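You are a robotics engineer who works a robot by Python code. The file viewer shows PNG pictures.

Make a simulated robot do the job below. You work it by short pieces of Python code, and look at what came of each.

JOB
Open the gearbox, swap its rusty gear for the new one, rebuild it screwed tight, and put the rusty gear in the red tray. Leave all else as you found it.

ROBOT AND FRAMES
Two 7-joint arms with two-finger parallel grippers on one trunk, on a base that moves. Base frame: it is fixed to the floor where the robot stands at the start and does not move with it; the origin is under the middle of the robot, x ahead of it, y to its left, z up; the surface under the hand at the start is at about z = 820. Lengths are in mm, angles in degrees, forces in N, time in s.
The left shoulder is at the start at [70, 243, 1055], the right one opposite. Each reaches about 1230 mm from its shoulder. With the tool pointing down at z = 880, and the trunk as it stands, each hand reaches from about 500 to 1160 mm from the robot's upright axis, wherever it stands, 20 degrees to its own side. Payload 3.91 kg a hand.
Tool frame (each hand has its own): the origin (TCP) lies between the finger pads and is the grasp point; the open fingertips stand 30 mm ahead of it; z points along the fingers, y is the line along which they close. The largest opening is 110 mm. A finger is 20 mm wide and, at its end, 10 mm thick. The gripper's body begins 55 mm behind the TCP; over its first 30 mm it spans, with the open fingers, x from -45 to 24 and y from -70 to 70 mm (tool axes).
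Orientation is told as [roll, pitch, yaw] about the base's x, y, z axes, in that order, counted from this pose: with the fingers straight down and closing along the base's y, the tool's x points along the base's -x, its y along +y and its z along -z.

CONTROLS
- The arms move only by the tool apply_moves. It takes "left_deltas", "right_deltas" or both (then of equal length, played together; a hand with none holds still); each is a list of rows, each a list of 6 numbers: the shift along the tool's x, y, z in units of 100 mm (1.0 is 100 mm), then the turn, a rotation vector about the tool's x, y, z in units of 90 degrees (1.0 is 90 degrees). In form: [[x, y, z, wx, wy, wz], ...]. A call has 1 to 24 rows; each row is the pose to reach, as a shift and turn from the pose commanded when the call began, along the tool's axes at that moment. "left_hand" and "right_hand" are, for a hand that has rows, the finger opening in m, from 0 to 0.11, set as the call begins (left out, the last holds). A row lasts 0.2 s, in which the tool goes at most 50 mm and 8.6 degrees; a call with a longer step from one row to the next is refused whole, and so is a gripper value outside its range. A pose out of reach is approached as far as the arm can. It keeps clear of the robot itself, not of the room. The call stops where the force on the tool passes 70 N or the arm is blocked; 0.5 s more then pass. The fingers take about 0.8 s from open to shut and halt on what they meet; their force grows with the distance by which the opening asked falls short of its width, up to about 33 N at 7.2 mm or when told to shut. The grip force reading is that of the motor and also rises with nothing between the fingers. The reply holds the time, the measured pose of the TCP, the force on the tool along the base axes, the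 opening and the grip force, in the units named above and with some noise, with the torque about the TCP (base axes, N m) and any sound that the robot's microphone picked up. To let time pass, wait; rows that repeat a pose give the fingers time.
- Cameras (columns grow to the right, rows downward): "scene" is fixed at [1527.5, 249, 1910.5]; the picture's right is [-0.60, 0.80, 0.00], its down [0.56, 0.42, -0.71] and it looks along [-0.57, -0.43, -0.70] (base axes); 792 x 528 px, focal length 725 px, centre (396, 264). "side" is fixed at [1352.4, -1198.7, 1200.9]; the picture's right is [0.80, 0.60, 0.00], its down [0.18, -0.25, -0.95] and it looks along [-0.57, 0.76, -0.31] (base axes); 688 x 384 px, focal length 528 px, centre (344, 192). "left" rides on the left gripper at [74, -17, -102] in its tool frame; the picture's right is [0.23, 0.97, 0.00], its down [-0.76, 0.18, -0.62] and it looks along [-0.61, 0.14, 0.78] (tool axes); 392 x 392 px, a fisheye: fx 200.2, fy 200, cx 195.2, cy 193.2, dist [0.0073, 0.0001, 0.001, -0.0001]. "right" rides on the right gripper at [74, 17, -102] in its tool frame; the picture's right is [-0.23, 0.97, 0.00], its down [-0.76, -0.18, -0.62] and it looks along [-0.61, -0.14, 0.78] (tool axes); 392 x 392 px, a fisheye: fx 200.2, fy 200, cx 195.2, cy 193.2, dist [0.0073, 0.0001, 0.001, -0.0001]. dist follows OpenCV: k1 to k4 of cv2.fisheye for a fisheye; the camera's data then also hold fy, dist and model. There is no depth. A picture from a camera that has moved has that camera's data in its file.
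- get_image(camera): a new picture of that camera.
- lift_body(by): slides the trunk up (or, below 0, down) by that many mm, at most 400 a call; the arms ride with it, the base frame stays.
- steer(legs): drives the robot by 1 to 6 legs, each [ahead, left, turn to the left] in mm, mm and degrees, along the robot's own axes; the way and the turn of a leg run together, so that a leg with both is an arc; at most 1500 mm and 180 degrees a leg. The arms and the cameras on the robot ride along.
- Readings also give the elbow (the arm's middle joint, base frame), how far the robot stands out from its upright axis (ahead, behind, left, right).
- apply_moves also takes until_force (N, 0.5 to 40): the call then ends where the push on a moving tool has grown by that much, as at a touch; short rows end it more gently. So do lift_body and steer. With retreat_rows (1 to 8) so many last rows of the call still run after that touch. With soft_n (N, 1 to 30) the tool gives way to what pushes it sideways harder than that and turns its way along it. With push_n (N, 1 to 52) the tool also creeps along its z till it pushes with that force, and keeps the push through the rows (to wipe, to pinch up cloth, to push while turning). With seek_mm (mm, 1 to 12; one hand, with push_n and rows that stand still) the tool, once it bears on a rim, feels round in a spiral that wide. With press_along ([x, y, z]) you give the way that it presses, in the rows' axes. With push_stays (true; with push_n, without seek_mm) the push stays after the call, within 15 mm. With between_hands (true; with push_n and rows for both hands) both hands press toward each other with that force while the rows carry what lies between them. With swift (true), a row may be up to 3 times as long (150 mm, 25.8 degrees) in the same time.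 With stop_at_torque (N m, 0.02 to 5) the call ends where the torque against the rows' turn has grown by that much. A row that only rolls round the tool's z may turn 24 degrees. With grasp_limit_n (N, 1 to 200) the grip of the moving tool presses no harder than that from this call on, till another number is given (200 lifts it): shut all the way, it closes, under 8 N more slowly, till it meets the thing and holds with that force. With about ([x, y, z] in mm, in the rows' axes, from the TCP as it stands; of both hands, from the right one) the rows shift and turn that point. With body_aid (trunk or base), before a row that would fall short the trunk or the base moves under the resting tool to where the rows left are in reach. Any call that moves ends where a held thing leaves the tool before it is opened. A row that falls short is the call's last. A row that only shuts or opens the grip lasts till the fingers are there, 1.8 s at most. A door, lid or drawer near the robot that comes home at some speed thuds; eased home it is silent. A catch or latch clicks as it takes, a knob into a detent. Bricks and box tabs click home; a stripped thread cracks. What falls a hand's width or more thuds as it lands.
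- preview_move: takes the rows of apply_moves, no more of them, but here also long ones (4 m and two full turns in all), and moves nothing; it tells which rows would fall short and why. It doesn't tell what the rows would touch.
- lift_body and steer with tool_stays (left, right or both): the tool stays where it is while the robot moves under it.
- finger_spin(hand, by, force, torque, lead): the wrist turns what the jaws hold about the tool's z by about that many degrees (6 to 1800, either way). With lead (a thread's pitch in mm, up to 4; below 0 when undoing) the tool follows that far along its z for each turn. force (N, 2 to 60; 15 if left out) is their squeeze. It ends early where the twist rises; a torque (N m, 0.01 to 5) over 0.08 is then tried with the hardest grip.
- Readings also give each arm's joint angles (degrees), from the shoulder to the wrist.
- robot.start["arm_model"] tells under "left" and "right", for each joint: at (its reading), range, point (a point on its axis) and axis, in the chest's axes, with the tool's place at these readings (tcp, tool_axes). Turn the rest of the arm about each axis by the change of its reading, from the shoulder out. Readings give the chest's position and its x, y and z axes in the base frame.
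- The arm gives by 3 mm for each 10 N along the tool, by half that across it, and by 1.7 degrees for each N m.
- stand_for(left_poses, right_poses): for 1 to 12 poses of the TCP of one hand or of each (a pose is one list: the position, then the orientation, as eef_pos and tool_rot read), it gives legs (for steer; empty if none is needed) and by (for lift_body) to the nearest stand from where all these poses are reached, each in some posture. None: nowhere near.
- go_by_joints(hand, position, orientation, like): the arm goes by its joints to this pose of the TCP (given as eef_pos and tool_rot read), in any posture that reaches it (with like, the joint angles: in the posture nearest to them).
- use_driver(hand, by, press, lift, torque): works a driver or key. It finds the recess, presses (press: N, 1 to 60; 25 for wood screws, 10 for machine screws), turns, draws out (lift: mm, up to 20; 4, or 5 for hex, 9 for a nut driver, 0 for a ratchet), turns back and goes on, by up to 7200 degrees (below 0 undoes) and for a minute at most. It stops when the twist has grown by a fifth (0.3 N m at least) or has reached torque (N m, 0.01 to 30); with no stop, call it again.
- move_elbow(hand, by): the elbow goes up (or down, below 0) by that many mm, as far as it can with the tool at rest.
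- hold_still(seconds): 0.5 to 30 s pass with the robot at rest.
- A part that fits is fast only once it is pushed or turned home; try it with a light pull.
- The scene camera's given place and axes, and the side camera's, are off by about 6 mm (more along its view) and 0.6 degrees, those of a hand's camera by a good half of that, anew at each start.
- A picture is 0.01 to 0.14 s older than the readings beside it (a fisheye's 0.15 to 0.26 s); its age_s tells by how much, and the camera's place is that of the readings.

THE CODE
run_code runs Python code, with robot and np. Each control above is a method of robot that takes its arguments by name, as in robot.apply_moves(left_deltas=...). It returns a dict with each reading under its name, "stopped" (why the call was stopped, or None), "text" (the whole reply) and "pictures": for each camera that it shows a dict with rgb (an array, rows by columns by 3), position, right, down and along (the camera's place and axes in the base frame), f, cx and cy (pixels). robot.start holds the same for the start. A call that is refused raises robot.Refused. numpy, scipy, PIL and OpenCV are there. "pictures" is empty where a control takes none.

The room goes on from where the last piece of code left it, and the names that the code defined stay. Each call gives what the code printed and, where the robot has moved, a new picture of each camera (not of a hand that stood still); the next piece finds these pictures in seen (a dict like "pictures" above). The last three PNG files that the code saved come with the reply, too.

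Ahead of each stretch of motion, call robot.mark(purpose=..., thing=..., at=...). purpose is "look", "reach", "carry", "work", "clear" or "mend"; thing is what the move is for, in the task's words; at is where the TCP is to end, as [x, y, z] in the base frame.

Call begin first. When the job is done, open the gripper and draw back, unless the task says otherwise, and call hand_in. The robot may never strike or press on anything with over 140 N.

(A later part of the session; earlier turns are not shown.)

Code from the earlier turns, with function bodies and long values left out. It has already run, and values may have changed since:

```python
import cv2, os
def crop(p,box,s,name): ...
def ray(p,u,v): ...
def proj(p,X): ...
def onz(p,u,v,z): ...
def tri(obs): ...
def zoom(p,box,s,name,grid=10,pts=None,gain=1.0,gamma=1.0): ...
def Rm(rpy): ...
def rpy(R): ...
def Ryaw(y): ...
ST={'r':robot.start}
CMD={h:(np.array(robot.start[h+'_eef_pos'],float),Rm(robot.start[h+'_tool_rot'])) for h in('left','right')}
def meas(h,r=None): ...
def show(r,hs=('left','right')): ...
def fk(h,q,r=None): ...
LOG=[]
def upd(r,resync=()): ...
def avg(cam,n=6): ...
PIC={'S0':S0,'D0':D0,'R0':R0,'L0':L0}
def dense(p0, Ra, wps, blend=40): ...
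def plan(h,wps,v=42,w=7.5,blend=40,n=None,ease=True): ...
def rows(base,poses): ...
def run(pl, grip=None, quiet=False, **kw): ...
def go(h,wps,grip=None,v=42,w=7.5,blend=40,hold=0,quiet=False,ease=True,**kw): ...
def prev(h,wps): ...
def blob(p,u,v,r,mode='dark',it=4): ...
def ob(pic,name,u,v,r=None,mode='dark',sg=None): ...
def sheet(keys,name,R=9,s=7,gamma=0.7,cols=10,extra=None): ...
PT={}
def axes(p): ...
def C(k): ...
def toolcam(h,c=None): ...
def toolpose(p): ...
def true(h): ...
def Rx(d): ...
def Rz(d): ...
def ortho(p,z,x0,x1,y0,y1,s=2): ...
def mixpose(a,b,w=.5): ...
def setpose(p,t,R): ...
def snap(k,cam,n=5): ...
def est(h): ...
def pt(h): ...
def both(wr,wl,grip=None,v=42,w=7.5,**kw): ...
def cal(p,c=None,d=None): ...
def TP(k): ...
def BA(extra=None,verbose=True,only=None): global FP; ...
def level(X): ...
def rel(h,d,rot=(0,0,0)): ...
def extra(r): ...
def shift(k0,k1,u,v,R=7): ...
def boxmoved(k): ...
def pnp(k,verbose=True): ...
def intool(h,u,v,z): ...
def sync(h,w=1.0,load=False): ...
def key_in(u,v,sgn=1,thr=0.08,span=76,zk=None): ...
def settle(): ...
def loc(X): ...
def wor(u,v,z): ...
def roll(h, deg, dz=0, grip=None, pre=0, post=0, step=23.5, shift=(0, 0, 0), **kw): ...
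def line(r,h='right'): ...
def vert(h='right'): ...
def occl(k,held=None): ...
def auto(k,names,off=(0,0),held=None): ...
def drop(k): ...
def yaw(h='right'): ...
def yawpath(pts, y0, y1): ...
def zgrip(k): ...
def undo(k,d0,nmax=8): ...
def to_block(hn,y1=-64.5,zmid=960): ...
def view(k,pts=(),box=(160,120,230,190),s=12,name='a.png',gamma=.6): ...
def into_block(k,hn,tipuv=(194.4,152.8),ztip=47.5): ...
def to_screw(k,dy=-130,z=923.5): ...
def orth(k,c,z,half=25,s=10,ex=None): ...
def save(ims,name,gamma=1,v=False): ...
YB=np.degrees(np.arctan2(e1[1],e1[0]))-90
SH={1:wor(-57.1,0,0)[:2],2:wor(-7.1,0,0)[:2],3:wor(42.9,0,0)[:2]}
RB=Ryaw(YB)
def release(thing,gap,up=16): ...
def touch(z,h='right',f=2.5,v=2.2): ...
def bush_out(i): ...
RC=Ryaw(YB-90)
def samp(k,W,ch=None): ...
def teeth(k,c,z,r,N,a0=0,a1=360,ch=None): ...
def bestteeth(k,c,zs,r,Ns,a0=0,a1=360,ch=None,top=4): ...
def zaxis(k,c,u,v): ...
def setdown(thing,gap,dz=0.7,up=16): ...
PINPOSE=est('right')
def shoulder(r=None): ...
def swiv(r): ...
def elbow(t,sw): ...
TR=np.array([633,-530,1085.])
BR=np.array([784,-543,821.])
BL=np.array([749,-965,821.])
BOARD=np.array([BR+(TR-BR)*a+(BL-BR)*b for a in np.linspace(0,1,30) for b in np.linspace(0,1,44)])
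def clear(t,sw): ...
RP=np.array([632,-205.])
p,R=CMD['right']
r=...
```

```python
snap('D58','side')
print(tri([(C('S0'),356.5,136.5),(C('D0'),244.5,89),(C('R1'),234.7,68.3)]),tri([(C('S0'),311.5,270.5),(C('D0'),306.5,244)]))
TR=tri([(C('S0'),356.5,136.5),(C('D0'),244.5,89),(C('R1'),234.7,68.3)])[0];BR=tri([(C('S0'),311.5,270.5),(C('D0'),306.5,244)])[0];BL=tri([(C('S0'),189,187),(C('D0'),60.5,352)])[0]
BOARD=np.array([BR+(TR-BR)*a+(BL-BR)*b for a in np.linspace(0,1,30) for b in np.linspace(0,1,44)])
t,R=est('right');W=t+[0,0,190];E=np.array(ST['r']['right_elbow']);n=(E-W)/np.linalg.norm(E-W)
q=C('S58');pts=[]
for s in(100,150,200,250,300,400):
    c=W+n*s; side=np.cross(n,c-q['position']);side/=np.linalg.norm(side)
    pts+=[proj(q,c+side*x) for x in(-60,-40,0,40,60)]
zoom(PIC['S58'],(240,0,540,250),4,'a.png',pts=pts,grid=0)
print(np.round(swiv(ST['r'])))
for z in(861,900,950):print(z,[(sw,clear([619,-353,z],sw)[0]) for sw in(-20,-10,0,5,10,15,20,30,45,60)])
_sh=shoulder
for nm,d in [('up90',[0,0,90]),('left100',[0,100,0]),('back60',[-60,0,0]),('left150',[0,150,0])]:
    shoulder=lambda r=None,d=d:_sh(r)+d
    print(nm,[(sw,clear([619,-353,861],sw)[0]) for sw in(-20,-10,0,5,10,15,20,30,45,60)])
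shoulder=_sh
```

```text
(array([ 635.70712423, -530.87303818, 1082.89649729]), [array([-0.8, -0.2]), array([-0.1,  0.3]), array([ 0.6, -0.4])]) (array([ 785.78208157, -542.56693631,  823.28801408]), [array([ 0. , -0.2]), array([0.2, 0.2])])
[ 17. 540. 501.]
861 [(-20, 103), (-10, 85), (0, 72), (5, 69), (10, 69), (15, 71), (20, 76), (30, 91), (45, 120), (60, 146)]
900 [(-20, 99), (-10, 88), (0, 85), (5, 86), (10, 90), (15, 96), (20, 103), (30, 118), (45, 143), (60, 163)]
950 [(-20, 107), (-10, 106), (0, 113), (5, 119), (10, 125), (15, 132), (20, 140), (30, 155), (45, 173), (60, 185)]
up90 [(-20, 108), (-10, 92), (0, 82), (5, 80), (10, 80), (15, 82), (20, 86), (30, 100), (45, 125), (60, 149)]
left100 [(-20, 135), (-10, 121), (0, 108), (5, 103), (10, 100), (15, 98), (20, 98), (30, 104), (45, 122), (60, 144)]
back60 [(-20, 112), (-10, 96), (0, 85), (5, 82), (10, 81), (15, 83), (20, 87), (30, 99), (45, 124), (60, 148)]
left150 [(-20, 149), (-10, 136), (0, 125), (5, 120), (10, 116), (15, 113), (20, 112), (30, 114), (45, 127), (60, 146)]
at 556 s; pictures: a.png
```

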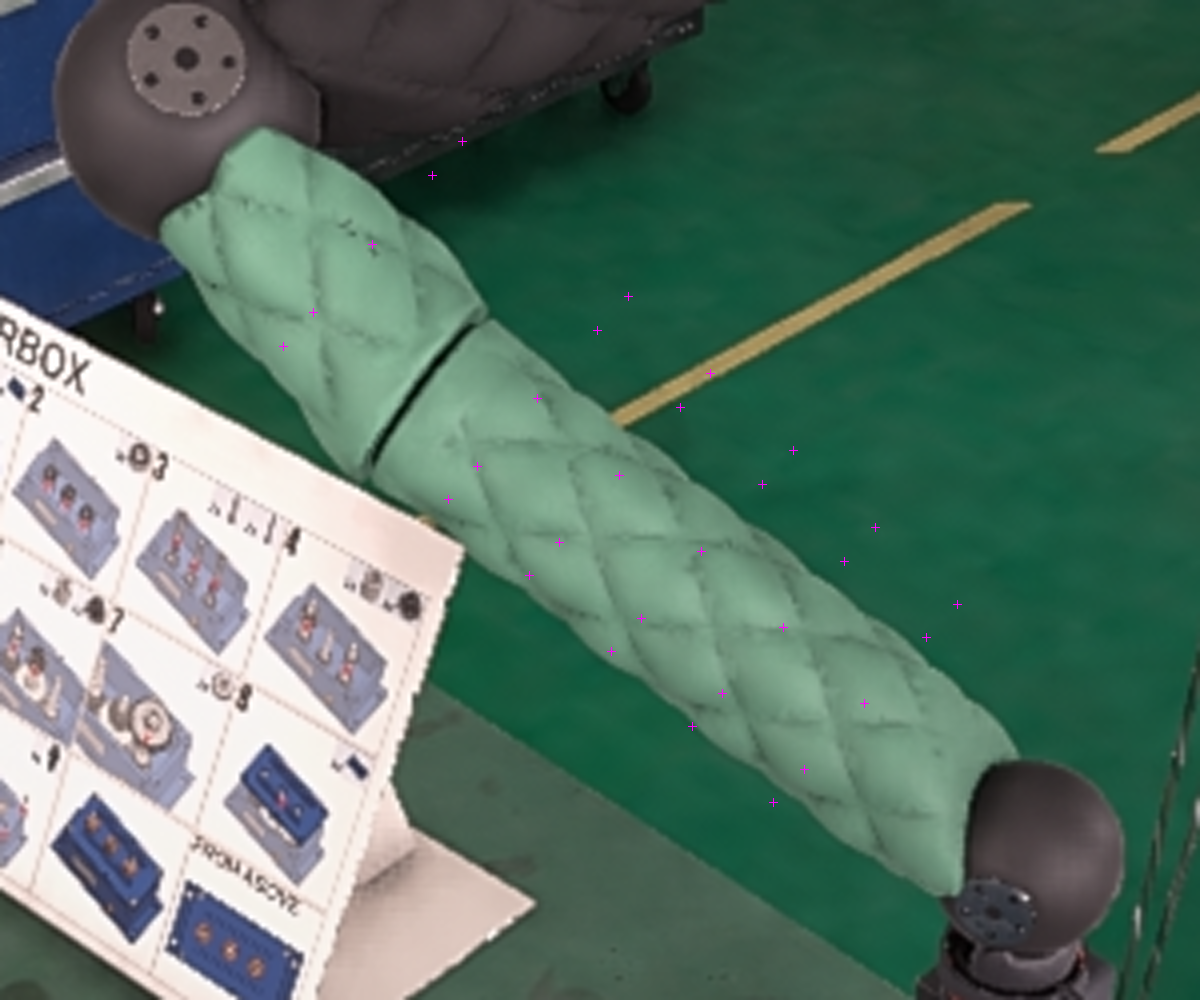

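```python
sync('right',.5)
setdown('rusty gear',40,up=30)
robot.mark(purpose='reach',thing='new gear',at=[*PT['g'][:2],861])
r=upd(robot.steer(legs=[[0,120,0]],tool_stays='right')); show(r); print(r['robot x, y, heading'],extra(r))
r=settle(); sync('right'); sync('left'); print(np.round(swiv(r)))
p,R=CMD['right']
r=go('right',[(np.r_[p[:2]+[-2,-30],915],RC,20),(np.r_[PT['g'][:2],915],RC,15),(np.r_[PT['g'][:2],895],RC)],v=34,quiet=True); r=settle(); line(r); print(np.round(swiv(r)),clear([619,-353,861],swiv(r)[0]))
snap('R59','right');snap('S59','scene')
view('R59',[proj(C('R59'),np.r_[PT['g'][:2],840])],box=(130,90,270,220),s=8,gamma=.7)
```

```text
t 560.2 stopped None
  left [928.1, 210.5, 1037.4] [-0.1, -0.1, 0.2] F [0.7, 0.0, 0.8] M [0.03, 0.01, -0.01] gap 4.5 g 33.5
     q [80.7, 46.2, -95.6, 98.2, 81.2, -78.4, 53.4] elb [592.8, 576.5, 1338.5]
  right [633.3, -207.6, 889.4] [-0.1, 0.0, -98.1] F [-0.9, 0.0, 1.0] M [-0.05, -0.01, 0.01] gap 40.4 g 0.1
     q [85.9, 44.7, -129.0, 126.8, -121.2, 59.7, 10.2] elb [602.8, -630.1, 1354.0]
[130.8, -25.2, -0.2] []
[ 21. 540. 504.]
  t 563.8 [620.5, -352.1, 894.8] [-0.1, 0.1, -98.1] F [-0.7, -1.2, -0.9] M [0.02, -0.01, 0.01] gap 40.4 g 0.0 q7 -9.7 elb [448.1, -750.3, 1345.9] []
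[ 20. 542. 506.] (103, array([ 452., -743., 1320.]))
at 564 s; pictures: scene, right, left, side, a.png
```

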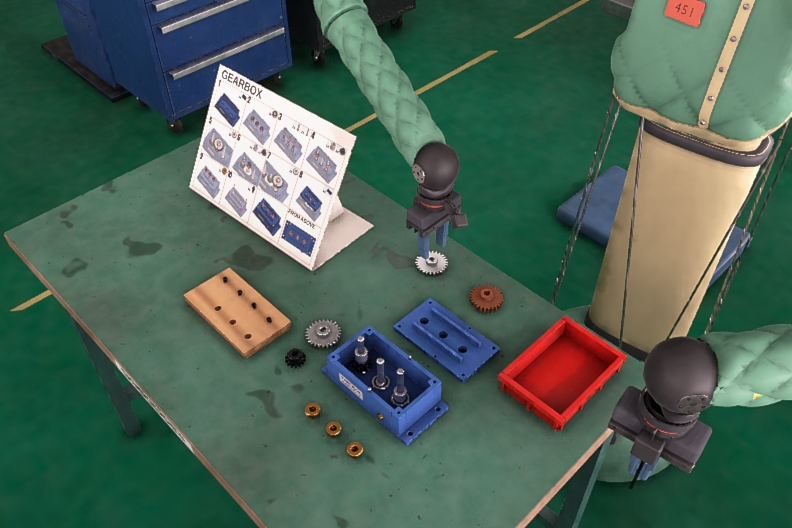

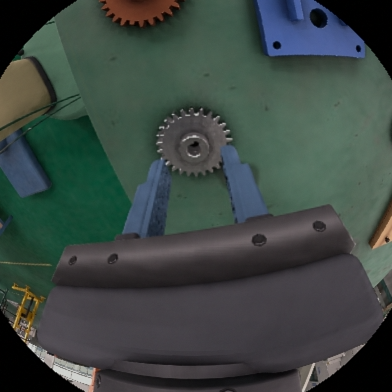

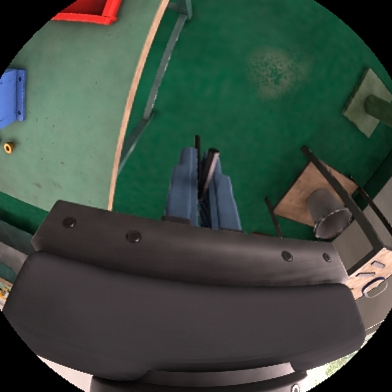

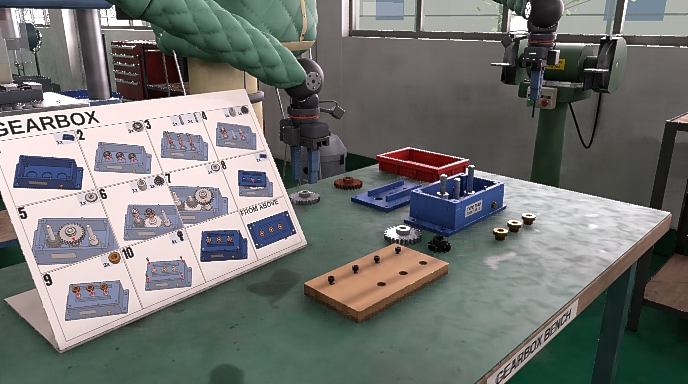

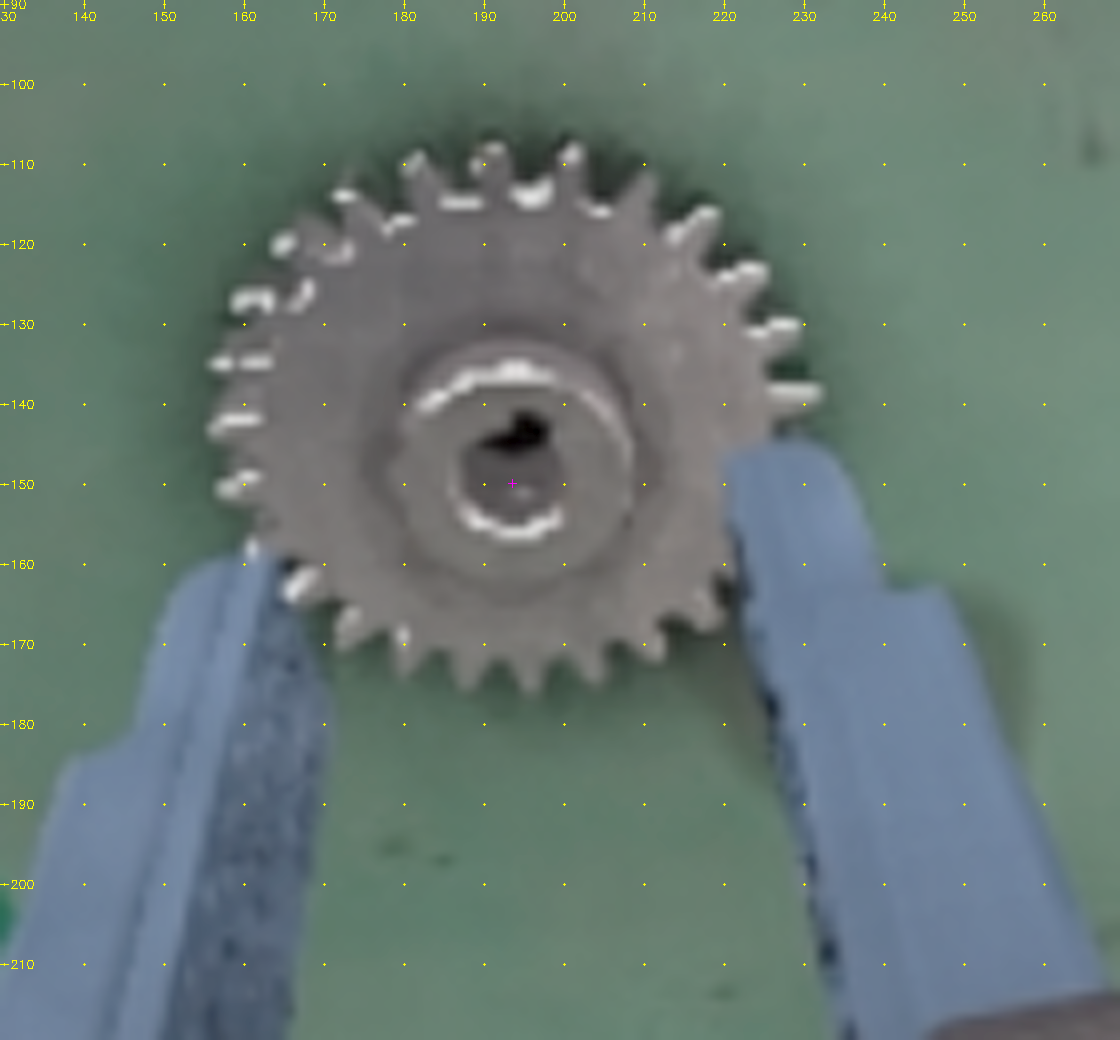

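```python
from scipy.optimize import minimize
def gearfit(cam,rgb,c0,z,N=26,rs=(31.5,33,34),a0=0,a1=360,ch=None,clip=None,span=3):
    im=rgb.astype(np.float32); im=im.mean(2) if ch is None else (im[...,0]-im[...,1] if ch=='rg' else im[...,ch])
    if clip: im=np.minimum(im,clip)
    from scipy.ndimage import uniform_filter1d
    a=np.radians(np.arange(a0,a1,0.5))
    def f(c):
        tot=0
        for r in rs:
            W=np.c_[c[0]+r*np.cos(a),c[1]+r*np.sin(a),np.full(len(a),z)]
            uv=proj(cam,W).astype(np.float32).reshape(1,-1,2); g=cv2.remap(im,uv[...,0],uv[...,1],cv2.INTER_CUBIC).ravel()
            g=g-uniform_filter1d(g,int(720/N),mode='nearest'); tot=tot+(g*np.exp(1j*N*a)).mean()
        return tot
    best=max([(abs(f(np.array(c0[:2])+[i,j])),i,j) for i in np.arange(-span,span+.1,.25) for j in np.arange(-span,span+.1,.25)])
    c=np.array(c0[:2])+best[1:]; return c,round(best[0],1),(np.degrees(np.angle(f(c)))/N)%(360/N)
t,R=TP('R59')
c,s,ph=gearfit(C('R59'),PIC['R59']['rgb'],PT['g'],830.5,ch='rg',span=2); print(c,s,ph)
hub=onz(C('R59'),193.6,149.3,840.3); print(hub)
print(gearfit(C('S0'),PIC['S0']['rgb'],PT['g'],830.5))
save([orth('R59',c,830.5,40,8),orth('R59',c,840.3,40,8)],'a.png',.7)
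```

```text
[ 619.15306816 -351.74037655] 4.9 2.6356964327921326
[ 619.01478919 -351.93800193  840.3       ]
(array([ 619.90306816, -351.99037655]), np.float64(80.5), np.float64(2.9586042408113404))
at 564 s; pictures: a.png
```

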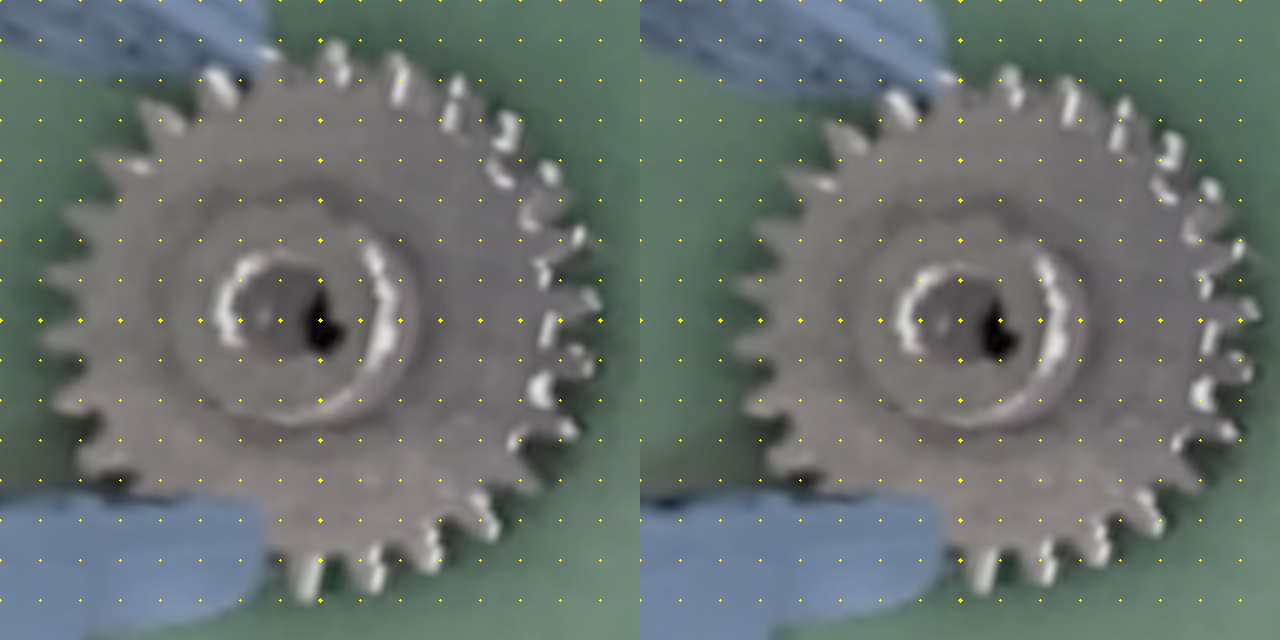

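```python
GN=np.array([619.1,-351.8]); CMD['right']=TP('R59')
ROTG=120.6; YG=YB-ROTG
robot.mark(purpose='reach',thing='new gear',at=[*GN,861.5])
r=go('right',[(np.r_[GN,866],Ryaw(YG))],v=12,w=8,grip=38,quiet=True);line(r); print(np.round(swiv(r)))
r=touch(857,v=1.8)
p,R=CMD['right']
r=run({'right':[(p+[0,0,0.7],R)]*3},{'right':14},quiet=True);line(r);pt('right')
snap('R60','right')
robot.mark(purpose='carry',thing='new gear',at=[*SH[2],882])
p,R=CMD['right']
mid=wor(-30,-75,985)
w=[(p+[0,0,12],R,5)]+yawpath([(np.r_[p[:2]+[10,12],985],.35,45),(mid,.9)],YG,YB)
r=go('right',w,w=8.3,quiet=True,hold=2);line(r); print(np.round(swiv(r)))
snap('R61','right')
view('R60',box=(130,100,270,220),s=7,gamma=.6);view('R61',box=(130,70,330,220),s=6,gamma=.5,name='b.png')
```

```text
t 565.3 [617.9, -352.8, 865.2] [0.2, 0.2, -128.6] F [0.5, -0.3, 0.1] M [-0.03, 0.0, 0.0] gap 38.3 g 0.1 q7 20.9 elb [445.8, -750.6, 1319.5] []
[ 19. 544. 507.]
  t 566.8 [618.9, -352.5, 859.5] [0.2, 0.2, -128.5] F [0.3, 0.3, 1.1] M [-0.01, 0.03, -0.01] gap 38.3 g 0.1 q7 20.8 elb [449.6, -747.3, 1314.9] ["stopped in row 5 (right hand): the force on the tool changed by as much as was asked; the commanded pose now lies on the row's line, as far along as the tool got"]
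  t 567.8 [619.1, -352.6, 860.0] [0.1, 0.2, -128.5] F [0.4, -1.0, 1.1] M [0.08, 0.02, -0.05] gap 25.4 g 33.0 q7 20.6 elb [449.6, -747.3, 1314.9] []
  est right [ 619.4 -352.8  860.5] [ 9.000e-02  2.000e-01 -1.285e+02]  cmd-est [-0.3  1.  -0.1]
  t 571.9 [852.2, -255.7, 986.5] [-0.2, -0.2, -19.7] F [-1.0, 1.1, -2.8] M [0.01, 0.03, -0.02] gap 25.4 g 33.0 q7 -97.1 elb [597.4, -640.4, 1400.7] []
[ 18. 539. 513.]
at 572 s; pictures: scene, right, side, a.png, b.png
```

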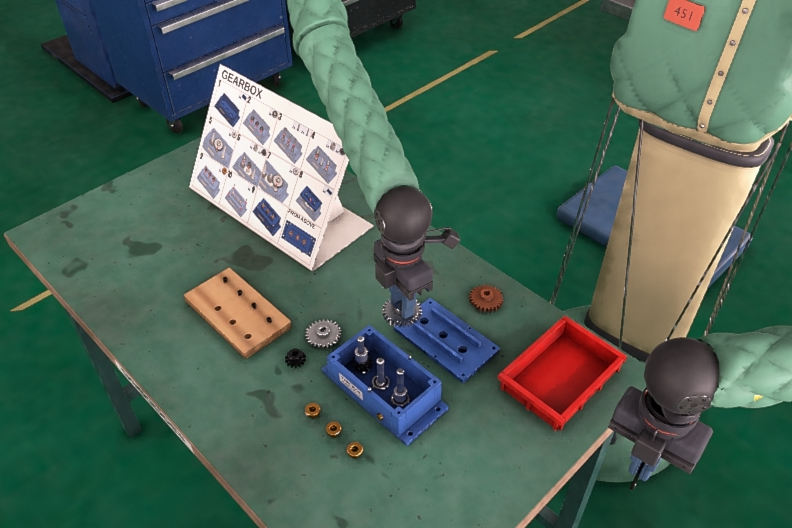

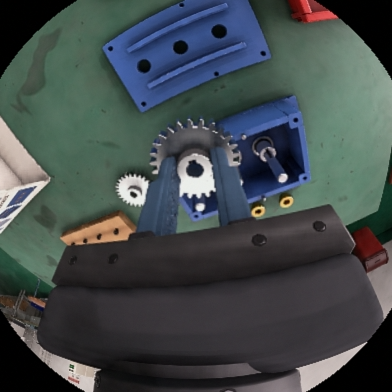

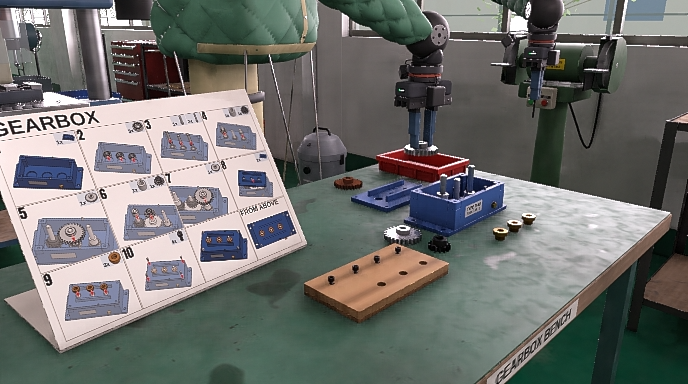

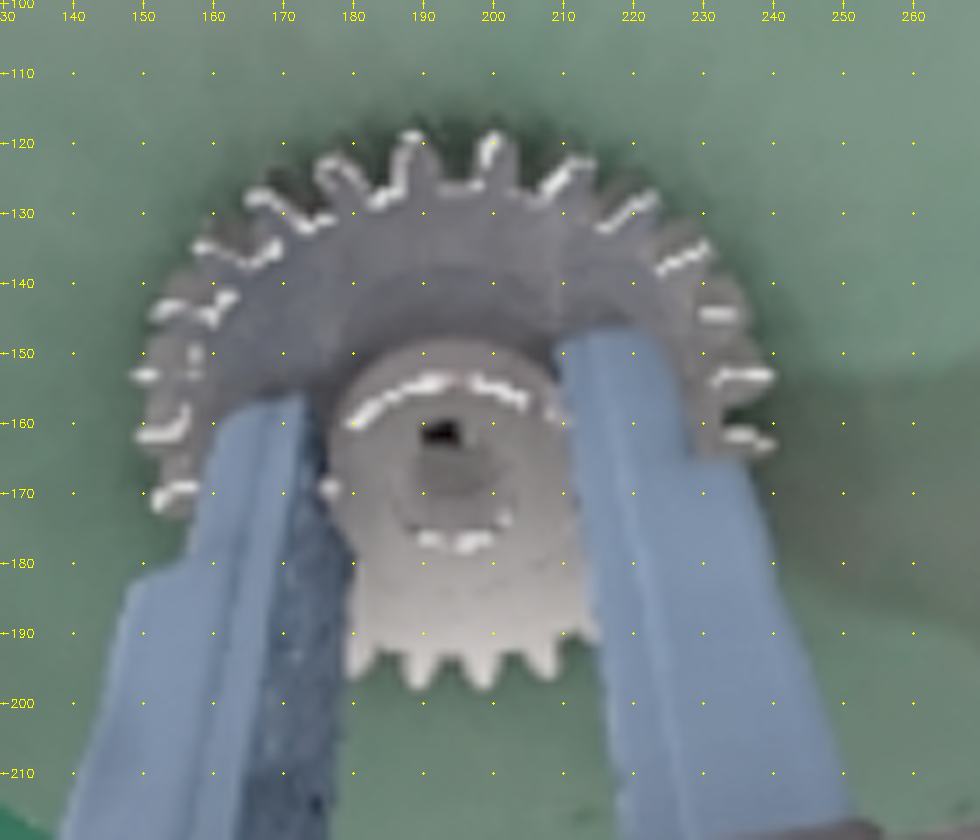

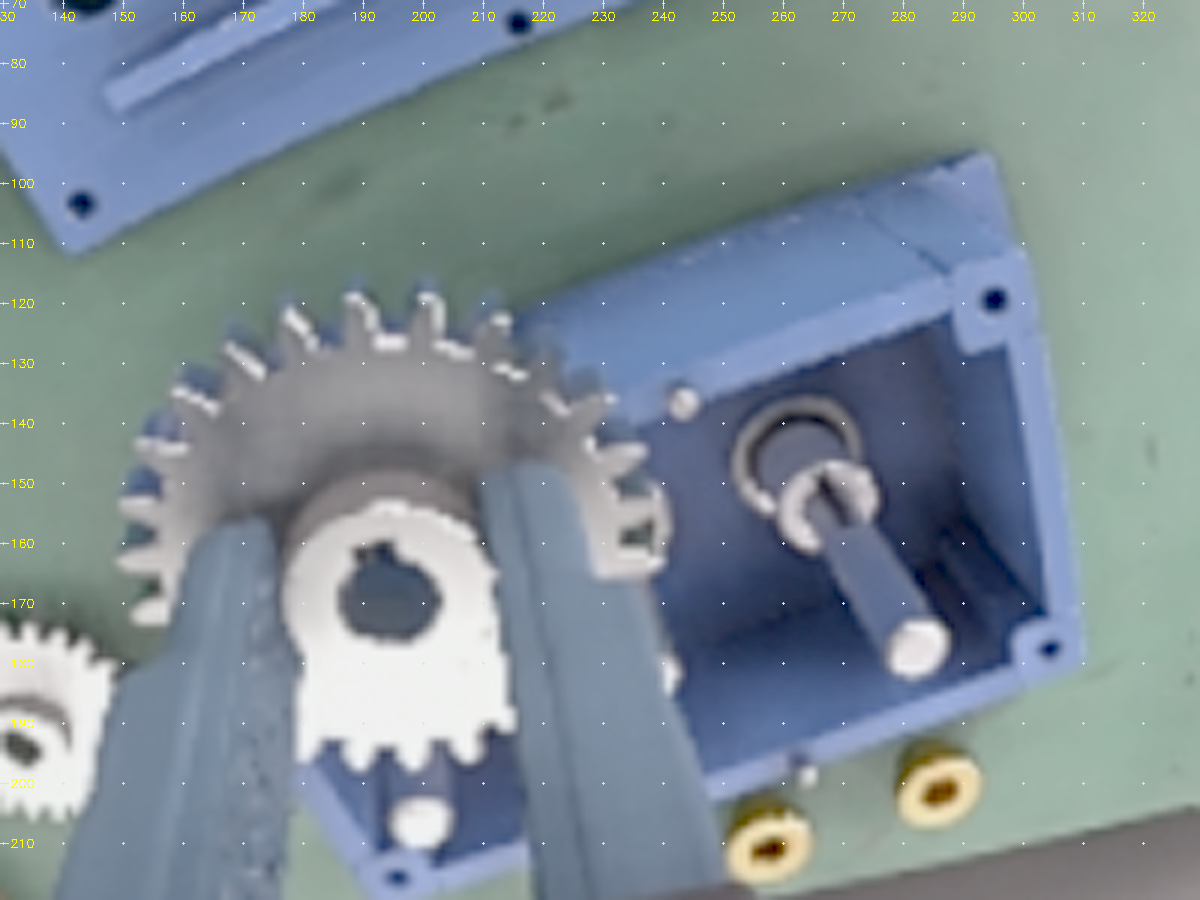

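```python
tcR=toolcam('right')
def inhand(k,z,N=26,rs=(31.5,33,34),ch=None,a0=-80,a1=80): return gearfit(tcR,PIC[k]['rgb'],[0,0],z,N,rs,a0,a1,ch,span=2)
print('rusty',inhand('R57',30,ch='rg'),intool('right',194.2,168.8,20.5),'new',intool('right',194.4,169.4,20.5),'out',inhand('R49',30.7,ch='rg'),inhand('R60',30.2,ch='rg'))
r=go('right',[(np.r_[SH[2],985],RB,25),(np.r_[SH[2],948],RB)],v=28,quiet=True); r=settle(); line(r); pt('right')
snap('R62','right')
print(auto('R62',['fhA','fhB','fhC','fhD','fA','fD','H1','H2','H3'],held=(36,30,41)))
t,R=pnp('R62');print(t,rpy(R),SH[2])
view('R62',[proj(C('R62'),np.r_[SH[i],z]) for i,z in((1,918.7),(3,918.7),(2,900))]+[proj(C('R62'),PT['fh'+k]) for k in 'ABCD'],box=(80,80,330,230),s=5,gamma=.6)
```

```text
rusty (array([2.  , 0.25]), np.float64(18.0), np.float64(13.550608867734857)) [ 0.84255331 -0.16122606 20.5       ] new [ 0.31772422 -0.13821746 20.5       ] out (array([ 0. , -0.5]), np.float64(6.0), np.float64(13.759519184781317)) (array([2.  , 0.25]), np.float64(2.5), np.float64(6.759287481072771))
  t 574.1 [929.3, -243.7, 949.6] [0.2, -0.3, -8.1] F [1.1, -0.2, -1.8] M [-0.02, -0.03, -0.02] gap 25.4 g 32.6 q7 -115.5 elb [635.8, -591.8, 1379.0] []
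  est right [ 929.3 -243.3  949.2] [ 0.21 -0.28 -8.08]  cmd-est [ 0.7 -1.3 -1.2]
[('R62', 'fhA'), ('R62', 'fhC'), ('R62', 'fhD'), ('R62', 'H1'), ('R62', 'H2'), ('R62', 'H3')]
  pnp R62 [-0.72 -0.72 -0.28  0.01  0.01  0.03] {} 6
[ 928.61558847 -243.99385185  948.9610593 ] [ 0.21730292 -0.27164356 -8.05416896] [ 930.08085431 -244.53475962]
at 574 s; pictures: scene, right, side, a.png
```

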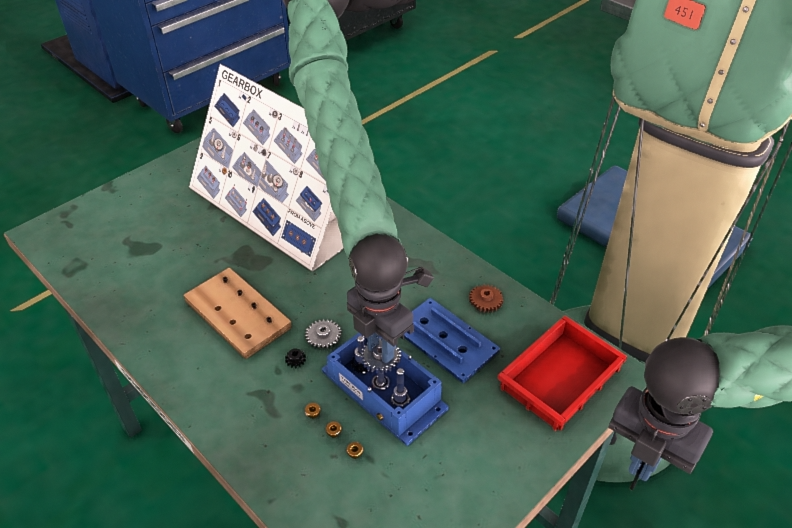

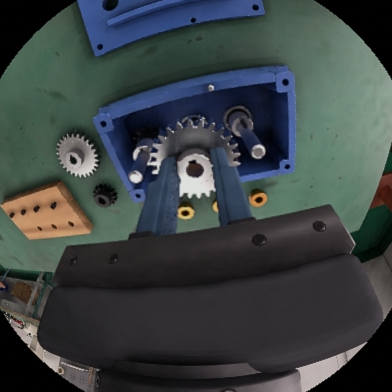

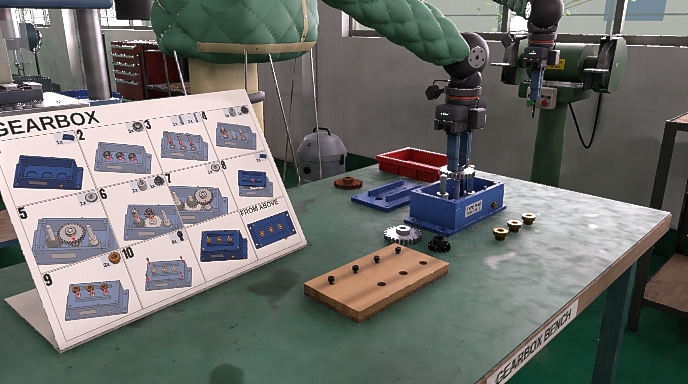

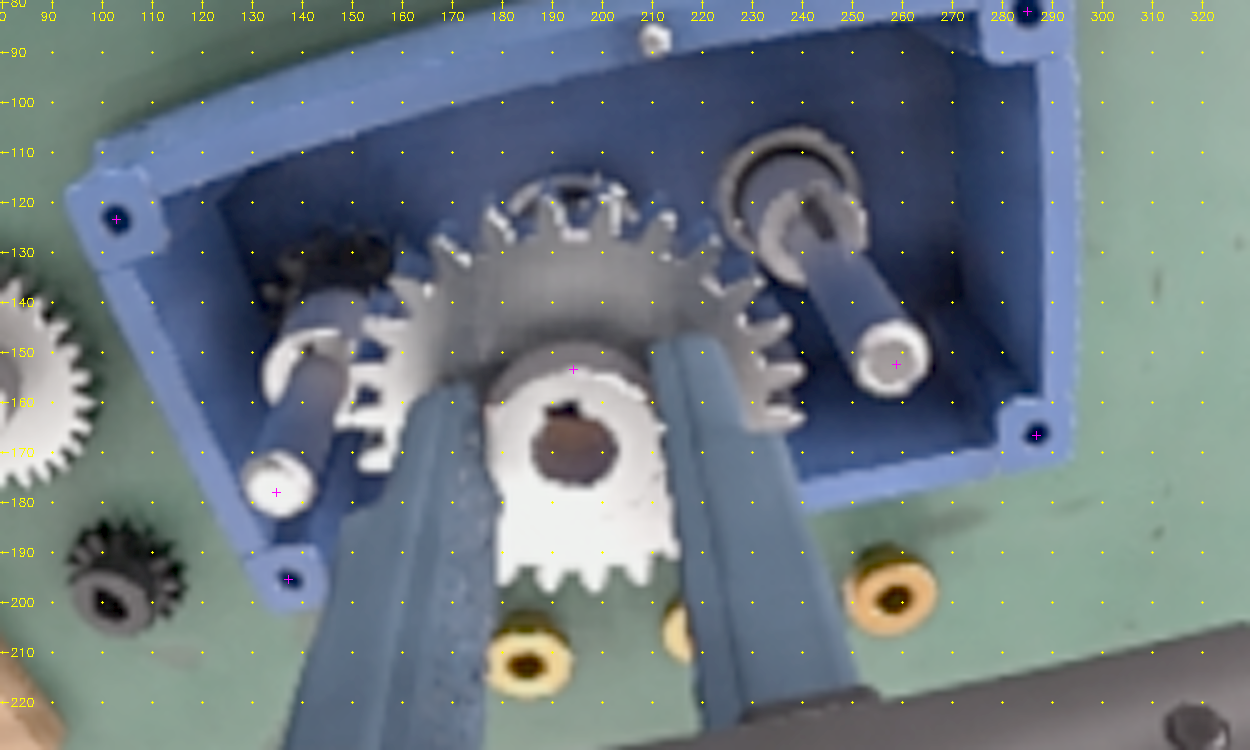

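```python
def slide_on(i,k,Rt,off,z0,z1,f=4,v=4.5):
    t,R=TP(k); CMD['right']=(t,R); c=SH[i]-(Rt@np.r_[off,0])[:2]
    ps=[(np.r_[c,z],Rt) for z in (t[2]-(t[2]-z0)*.6,z0,z0-2,z0-4.5)]+[(np.r_[c,z],Rt) for z in np.linspace(z0-4.5,z1,int(np.ceil((z0-4.5-z1)/v))+1)[1:]]
    r=run({'right':ps},until_force=f,quiet=True); line(r)
    if r['stopped']: CMD['right']=(np.r_[c,est('right')[0][2]-0.3*max(0,r['right_wrist_force'][2]+2)],Rt)
    pt('right'); return r
robot.mark(purpose='carry',thing='new gear',at=[*SH[2],881])
r=slide_on(2,'R62',RB,[0.3,-0.1],943,877)
snap('R63','right');snap('S63','scene')
view('R63',box=(80,80,330,230),s=5,gamma=.5); zoom(PIC['S63'],(335,325,435,425),9,'b.png',gamma=.55)
```

```text
t 578.4 [930.0, -243.9, 881.1] [-0.3, 0.3, -8.1] F [-0.8, 0.5, -1.3] M [-0.04, 0.01, -0.02] gap 25.4 g 32.7 q7 -116.4 elb [646.6, -576.3, 1339.2] ["stopped in row 18 (right hand): the force on the tool changed by as much as was asked; the commanded pose now lies on the row's line, as far along as the tool got"]
  est right [ 929.8 -243.8  881.6] [-0.24  0.26 -8.08]  cmd-est [ 0.6 -0.7 -0.2]
at 578 s; pictures: scene, right, side, a.png, b.png
```

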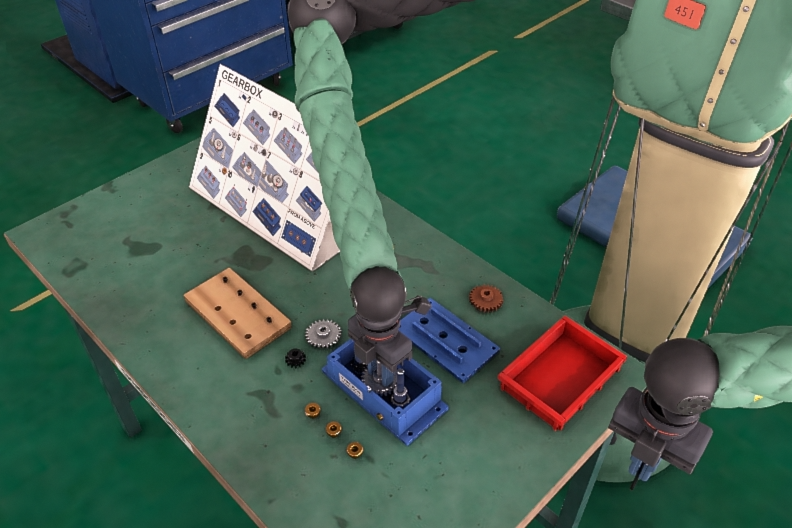

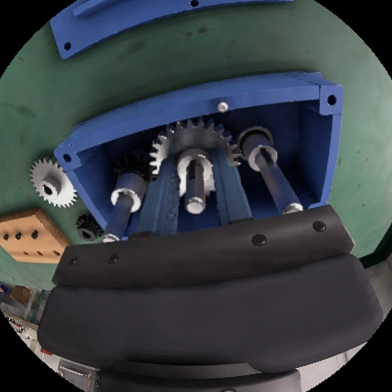

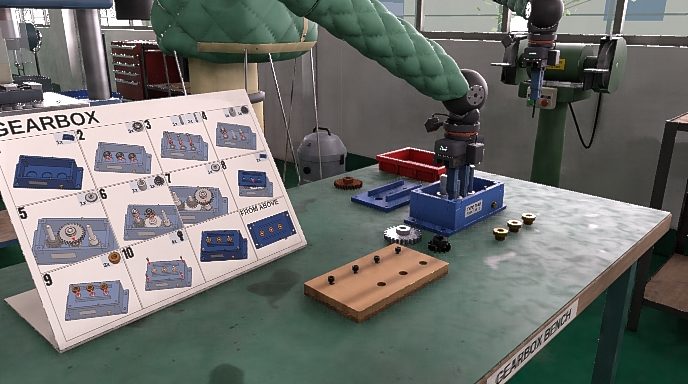

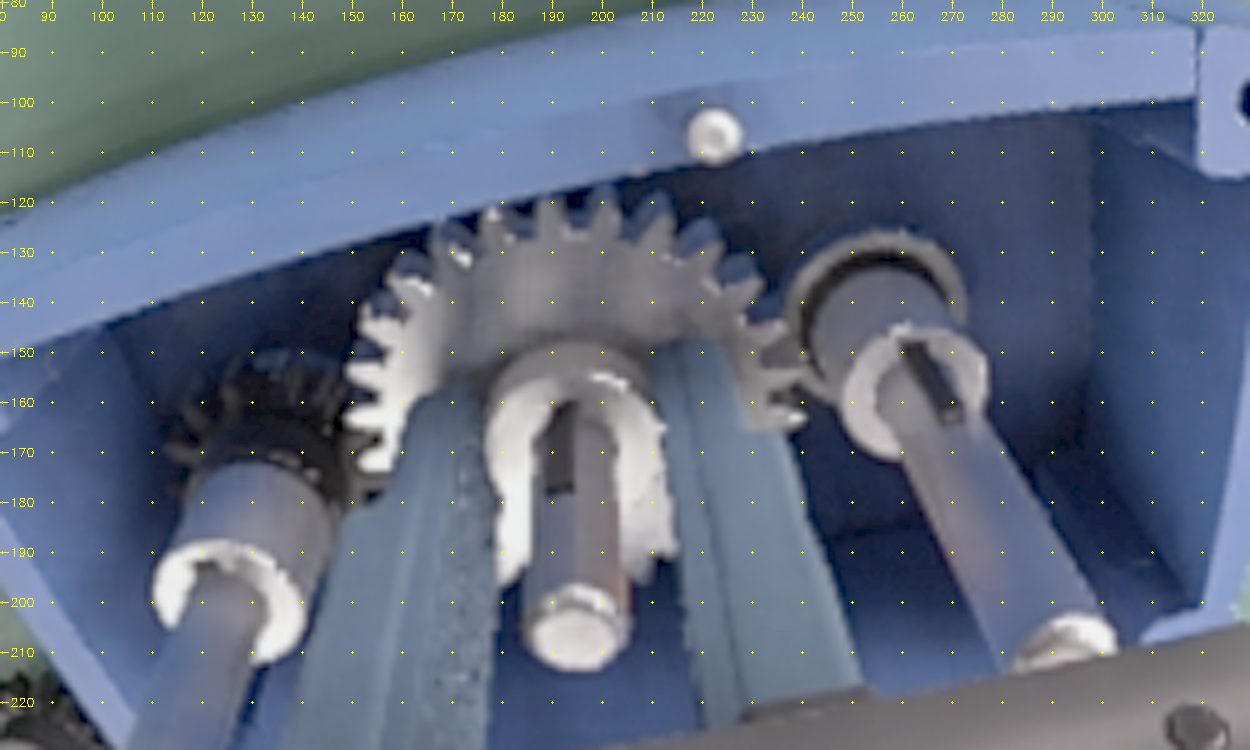

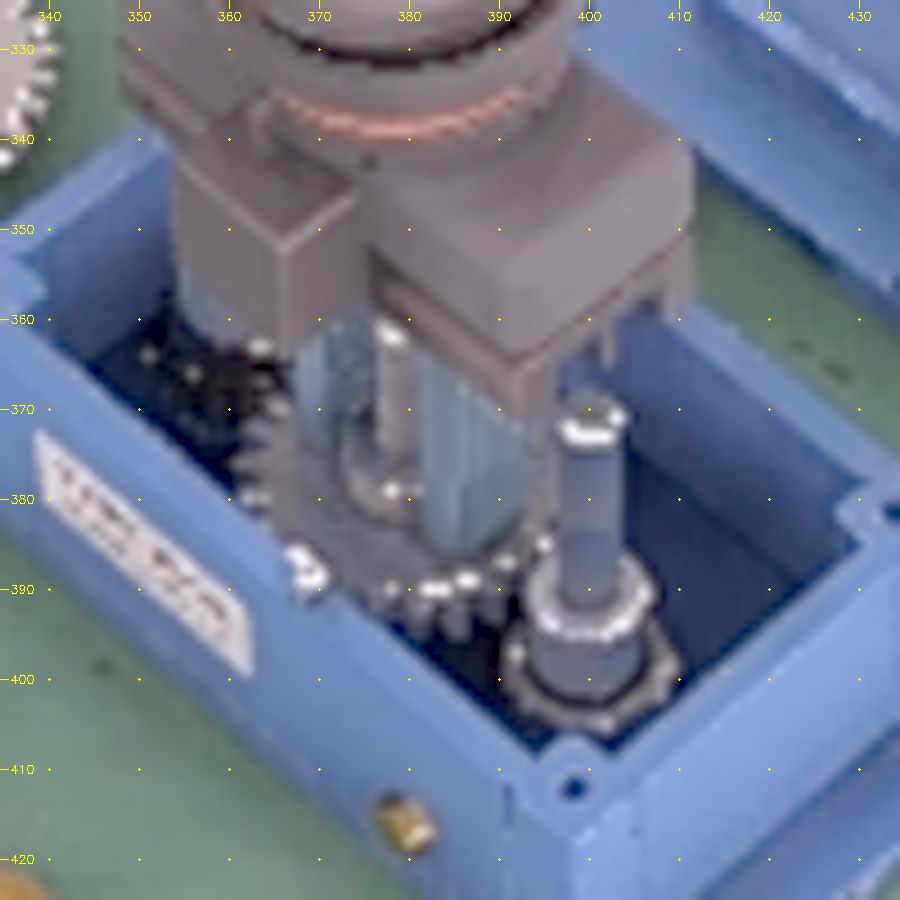

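```python
robot.mark(purpose='work',thing='new gear',at=[*SH[2],880])
p,R=CMD['right']
r=run({'right':[(p-[0,0,1.8],R),(p-[0,0,3.2],R),(p-[0,0,3.2],R)]},quiet=True);line(r)
robot.mark(purpose='clear',thing='new gear',at=[*SH[2],960])
r=run({'right':[(p,R),(p+[0,0,0.5],R),(p+[0,0,3],R),(p+[0,0,16],R)]},{'right':36},quiet=True)
print(auto('R63',['fhA','fhD'],held=(36,30,41))); t,R_=pnp('R63')
for i,uv in((2,(191.6,177.3)),(3,(270,163.3))):
    best=min([(np.linalg.norm(proj(C('R63'),np.r_[SH[i]+7*np.array([np.cos(np.radians(a)),np.sin(np.radians(a))]),z])-uv),a,z) for a in np.arange(140,205,1.) for z in np.arange(865,885,.5)]); print(i,best)
PP=PINPOSE[0][:2]
robot.mark(purpose='reach',thing='middle pinion',at=[*PP,861])
p,R=CMD['right']
w=[(np.r_[p[:2],962],R,14)]+yawpath([(np.r_[p[:2]+[6,-20],972],.15,20),(np.r_[PP,965],.85,30),(np.r_[PP,890],1)],YB,YB-90)
r=go('right',w,w=8.3,quiet=True); r=settle(); line(r); pt('right')
snap('R64','right');snap('S64','scene')
view('R64',[proj(C('R64'),np.r_[PP,840.3])],box=(140,100,260,200),s=9,gamma=.5); zoom(PIC['S64'],(335,325,435,425),9,'b.png',gamma=.55)
```

```text
t 579.0 [930.0, -243.9, 881.0] [-0.3, 0.2, -8.1] F [-1.4, -0.3, 5.1] M [0.06, 0.03, -0.02] gap 25.4 g 32.8 q7 -116.6 elb [646.5, -572.8, 1340.9] []
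[('R63', 'fhA'), ('R63', 'fhD')]
  pnp R63 [-0.3  -0.92 -0.02 -0.01  0.   -0.02] {} 2
2 (np.float64(0.21611401482745132), np.float64(179.0), np.float64(879.5))
3 (np.float64(0.11007907726220685), np.float64(182.0), np.float64(880.5))
  t 584.6 [981.8, -411.2, 890.0] [0.0, -0.1, -97.7] F [-0.9, 0.0, 0.2] M [-0.03, -0.01, 0.02] gap 36.1 g 0.0 q7 -45.9 elb [596.7, -633.9, 1343.4] []
  est right [ 981.2 -411.6  890.1] [ 6.000e-02 -8.000e-02 -9.769e+01]  cmd-est [-2.3  1.3 -0.1]
at 585 s; pictures: scene, right, side, a.png, b.png
```

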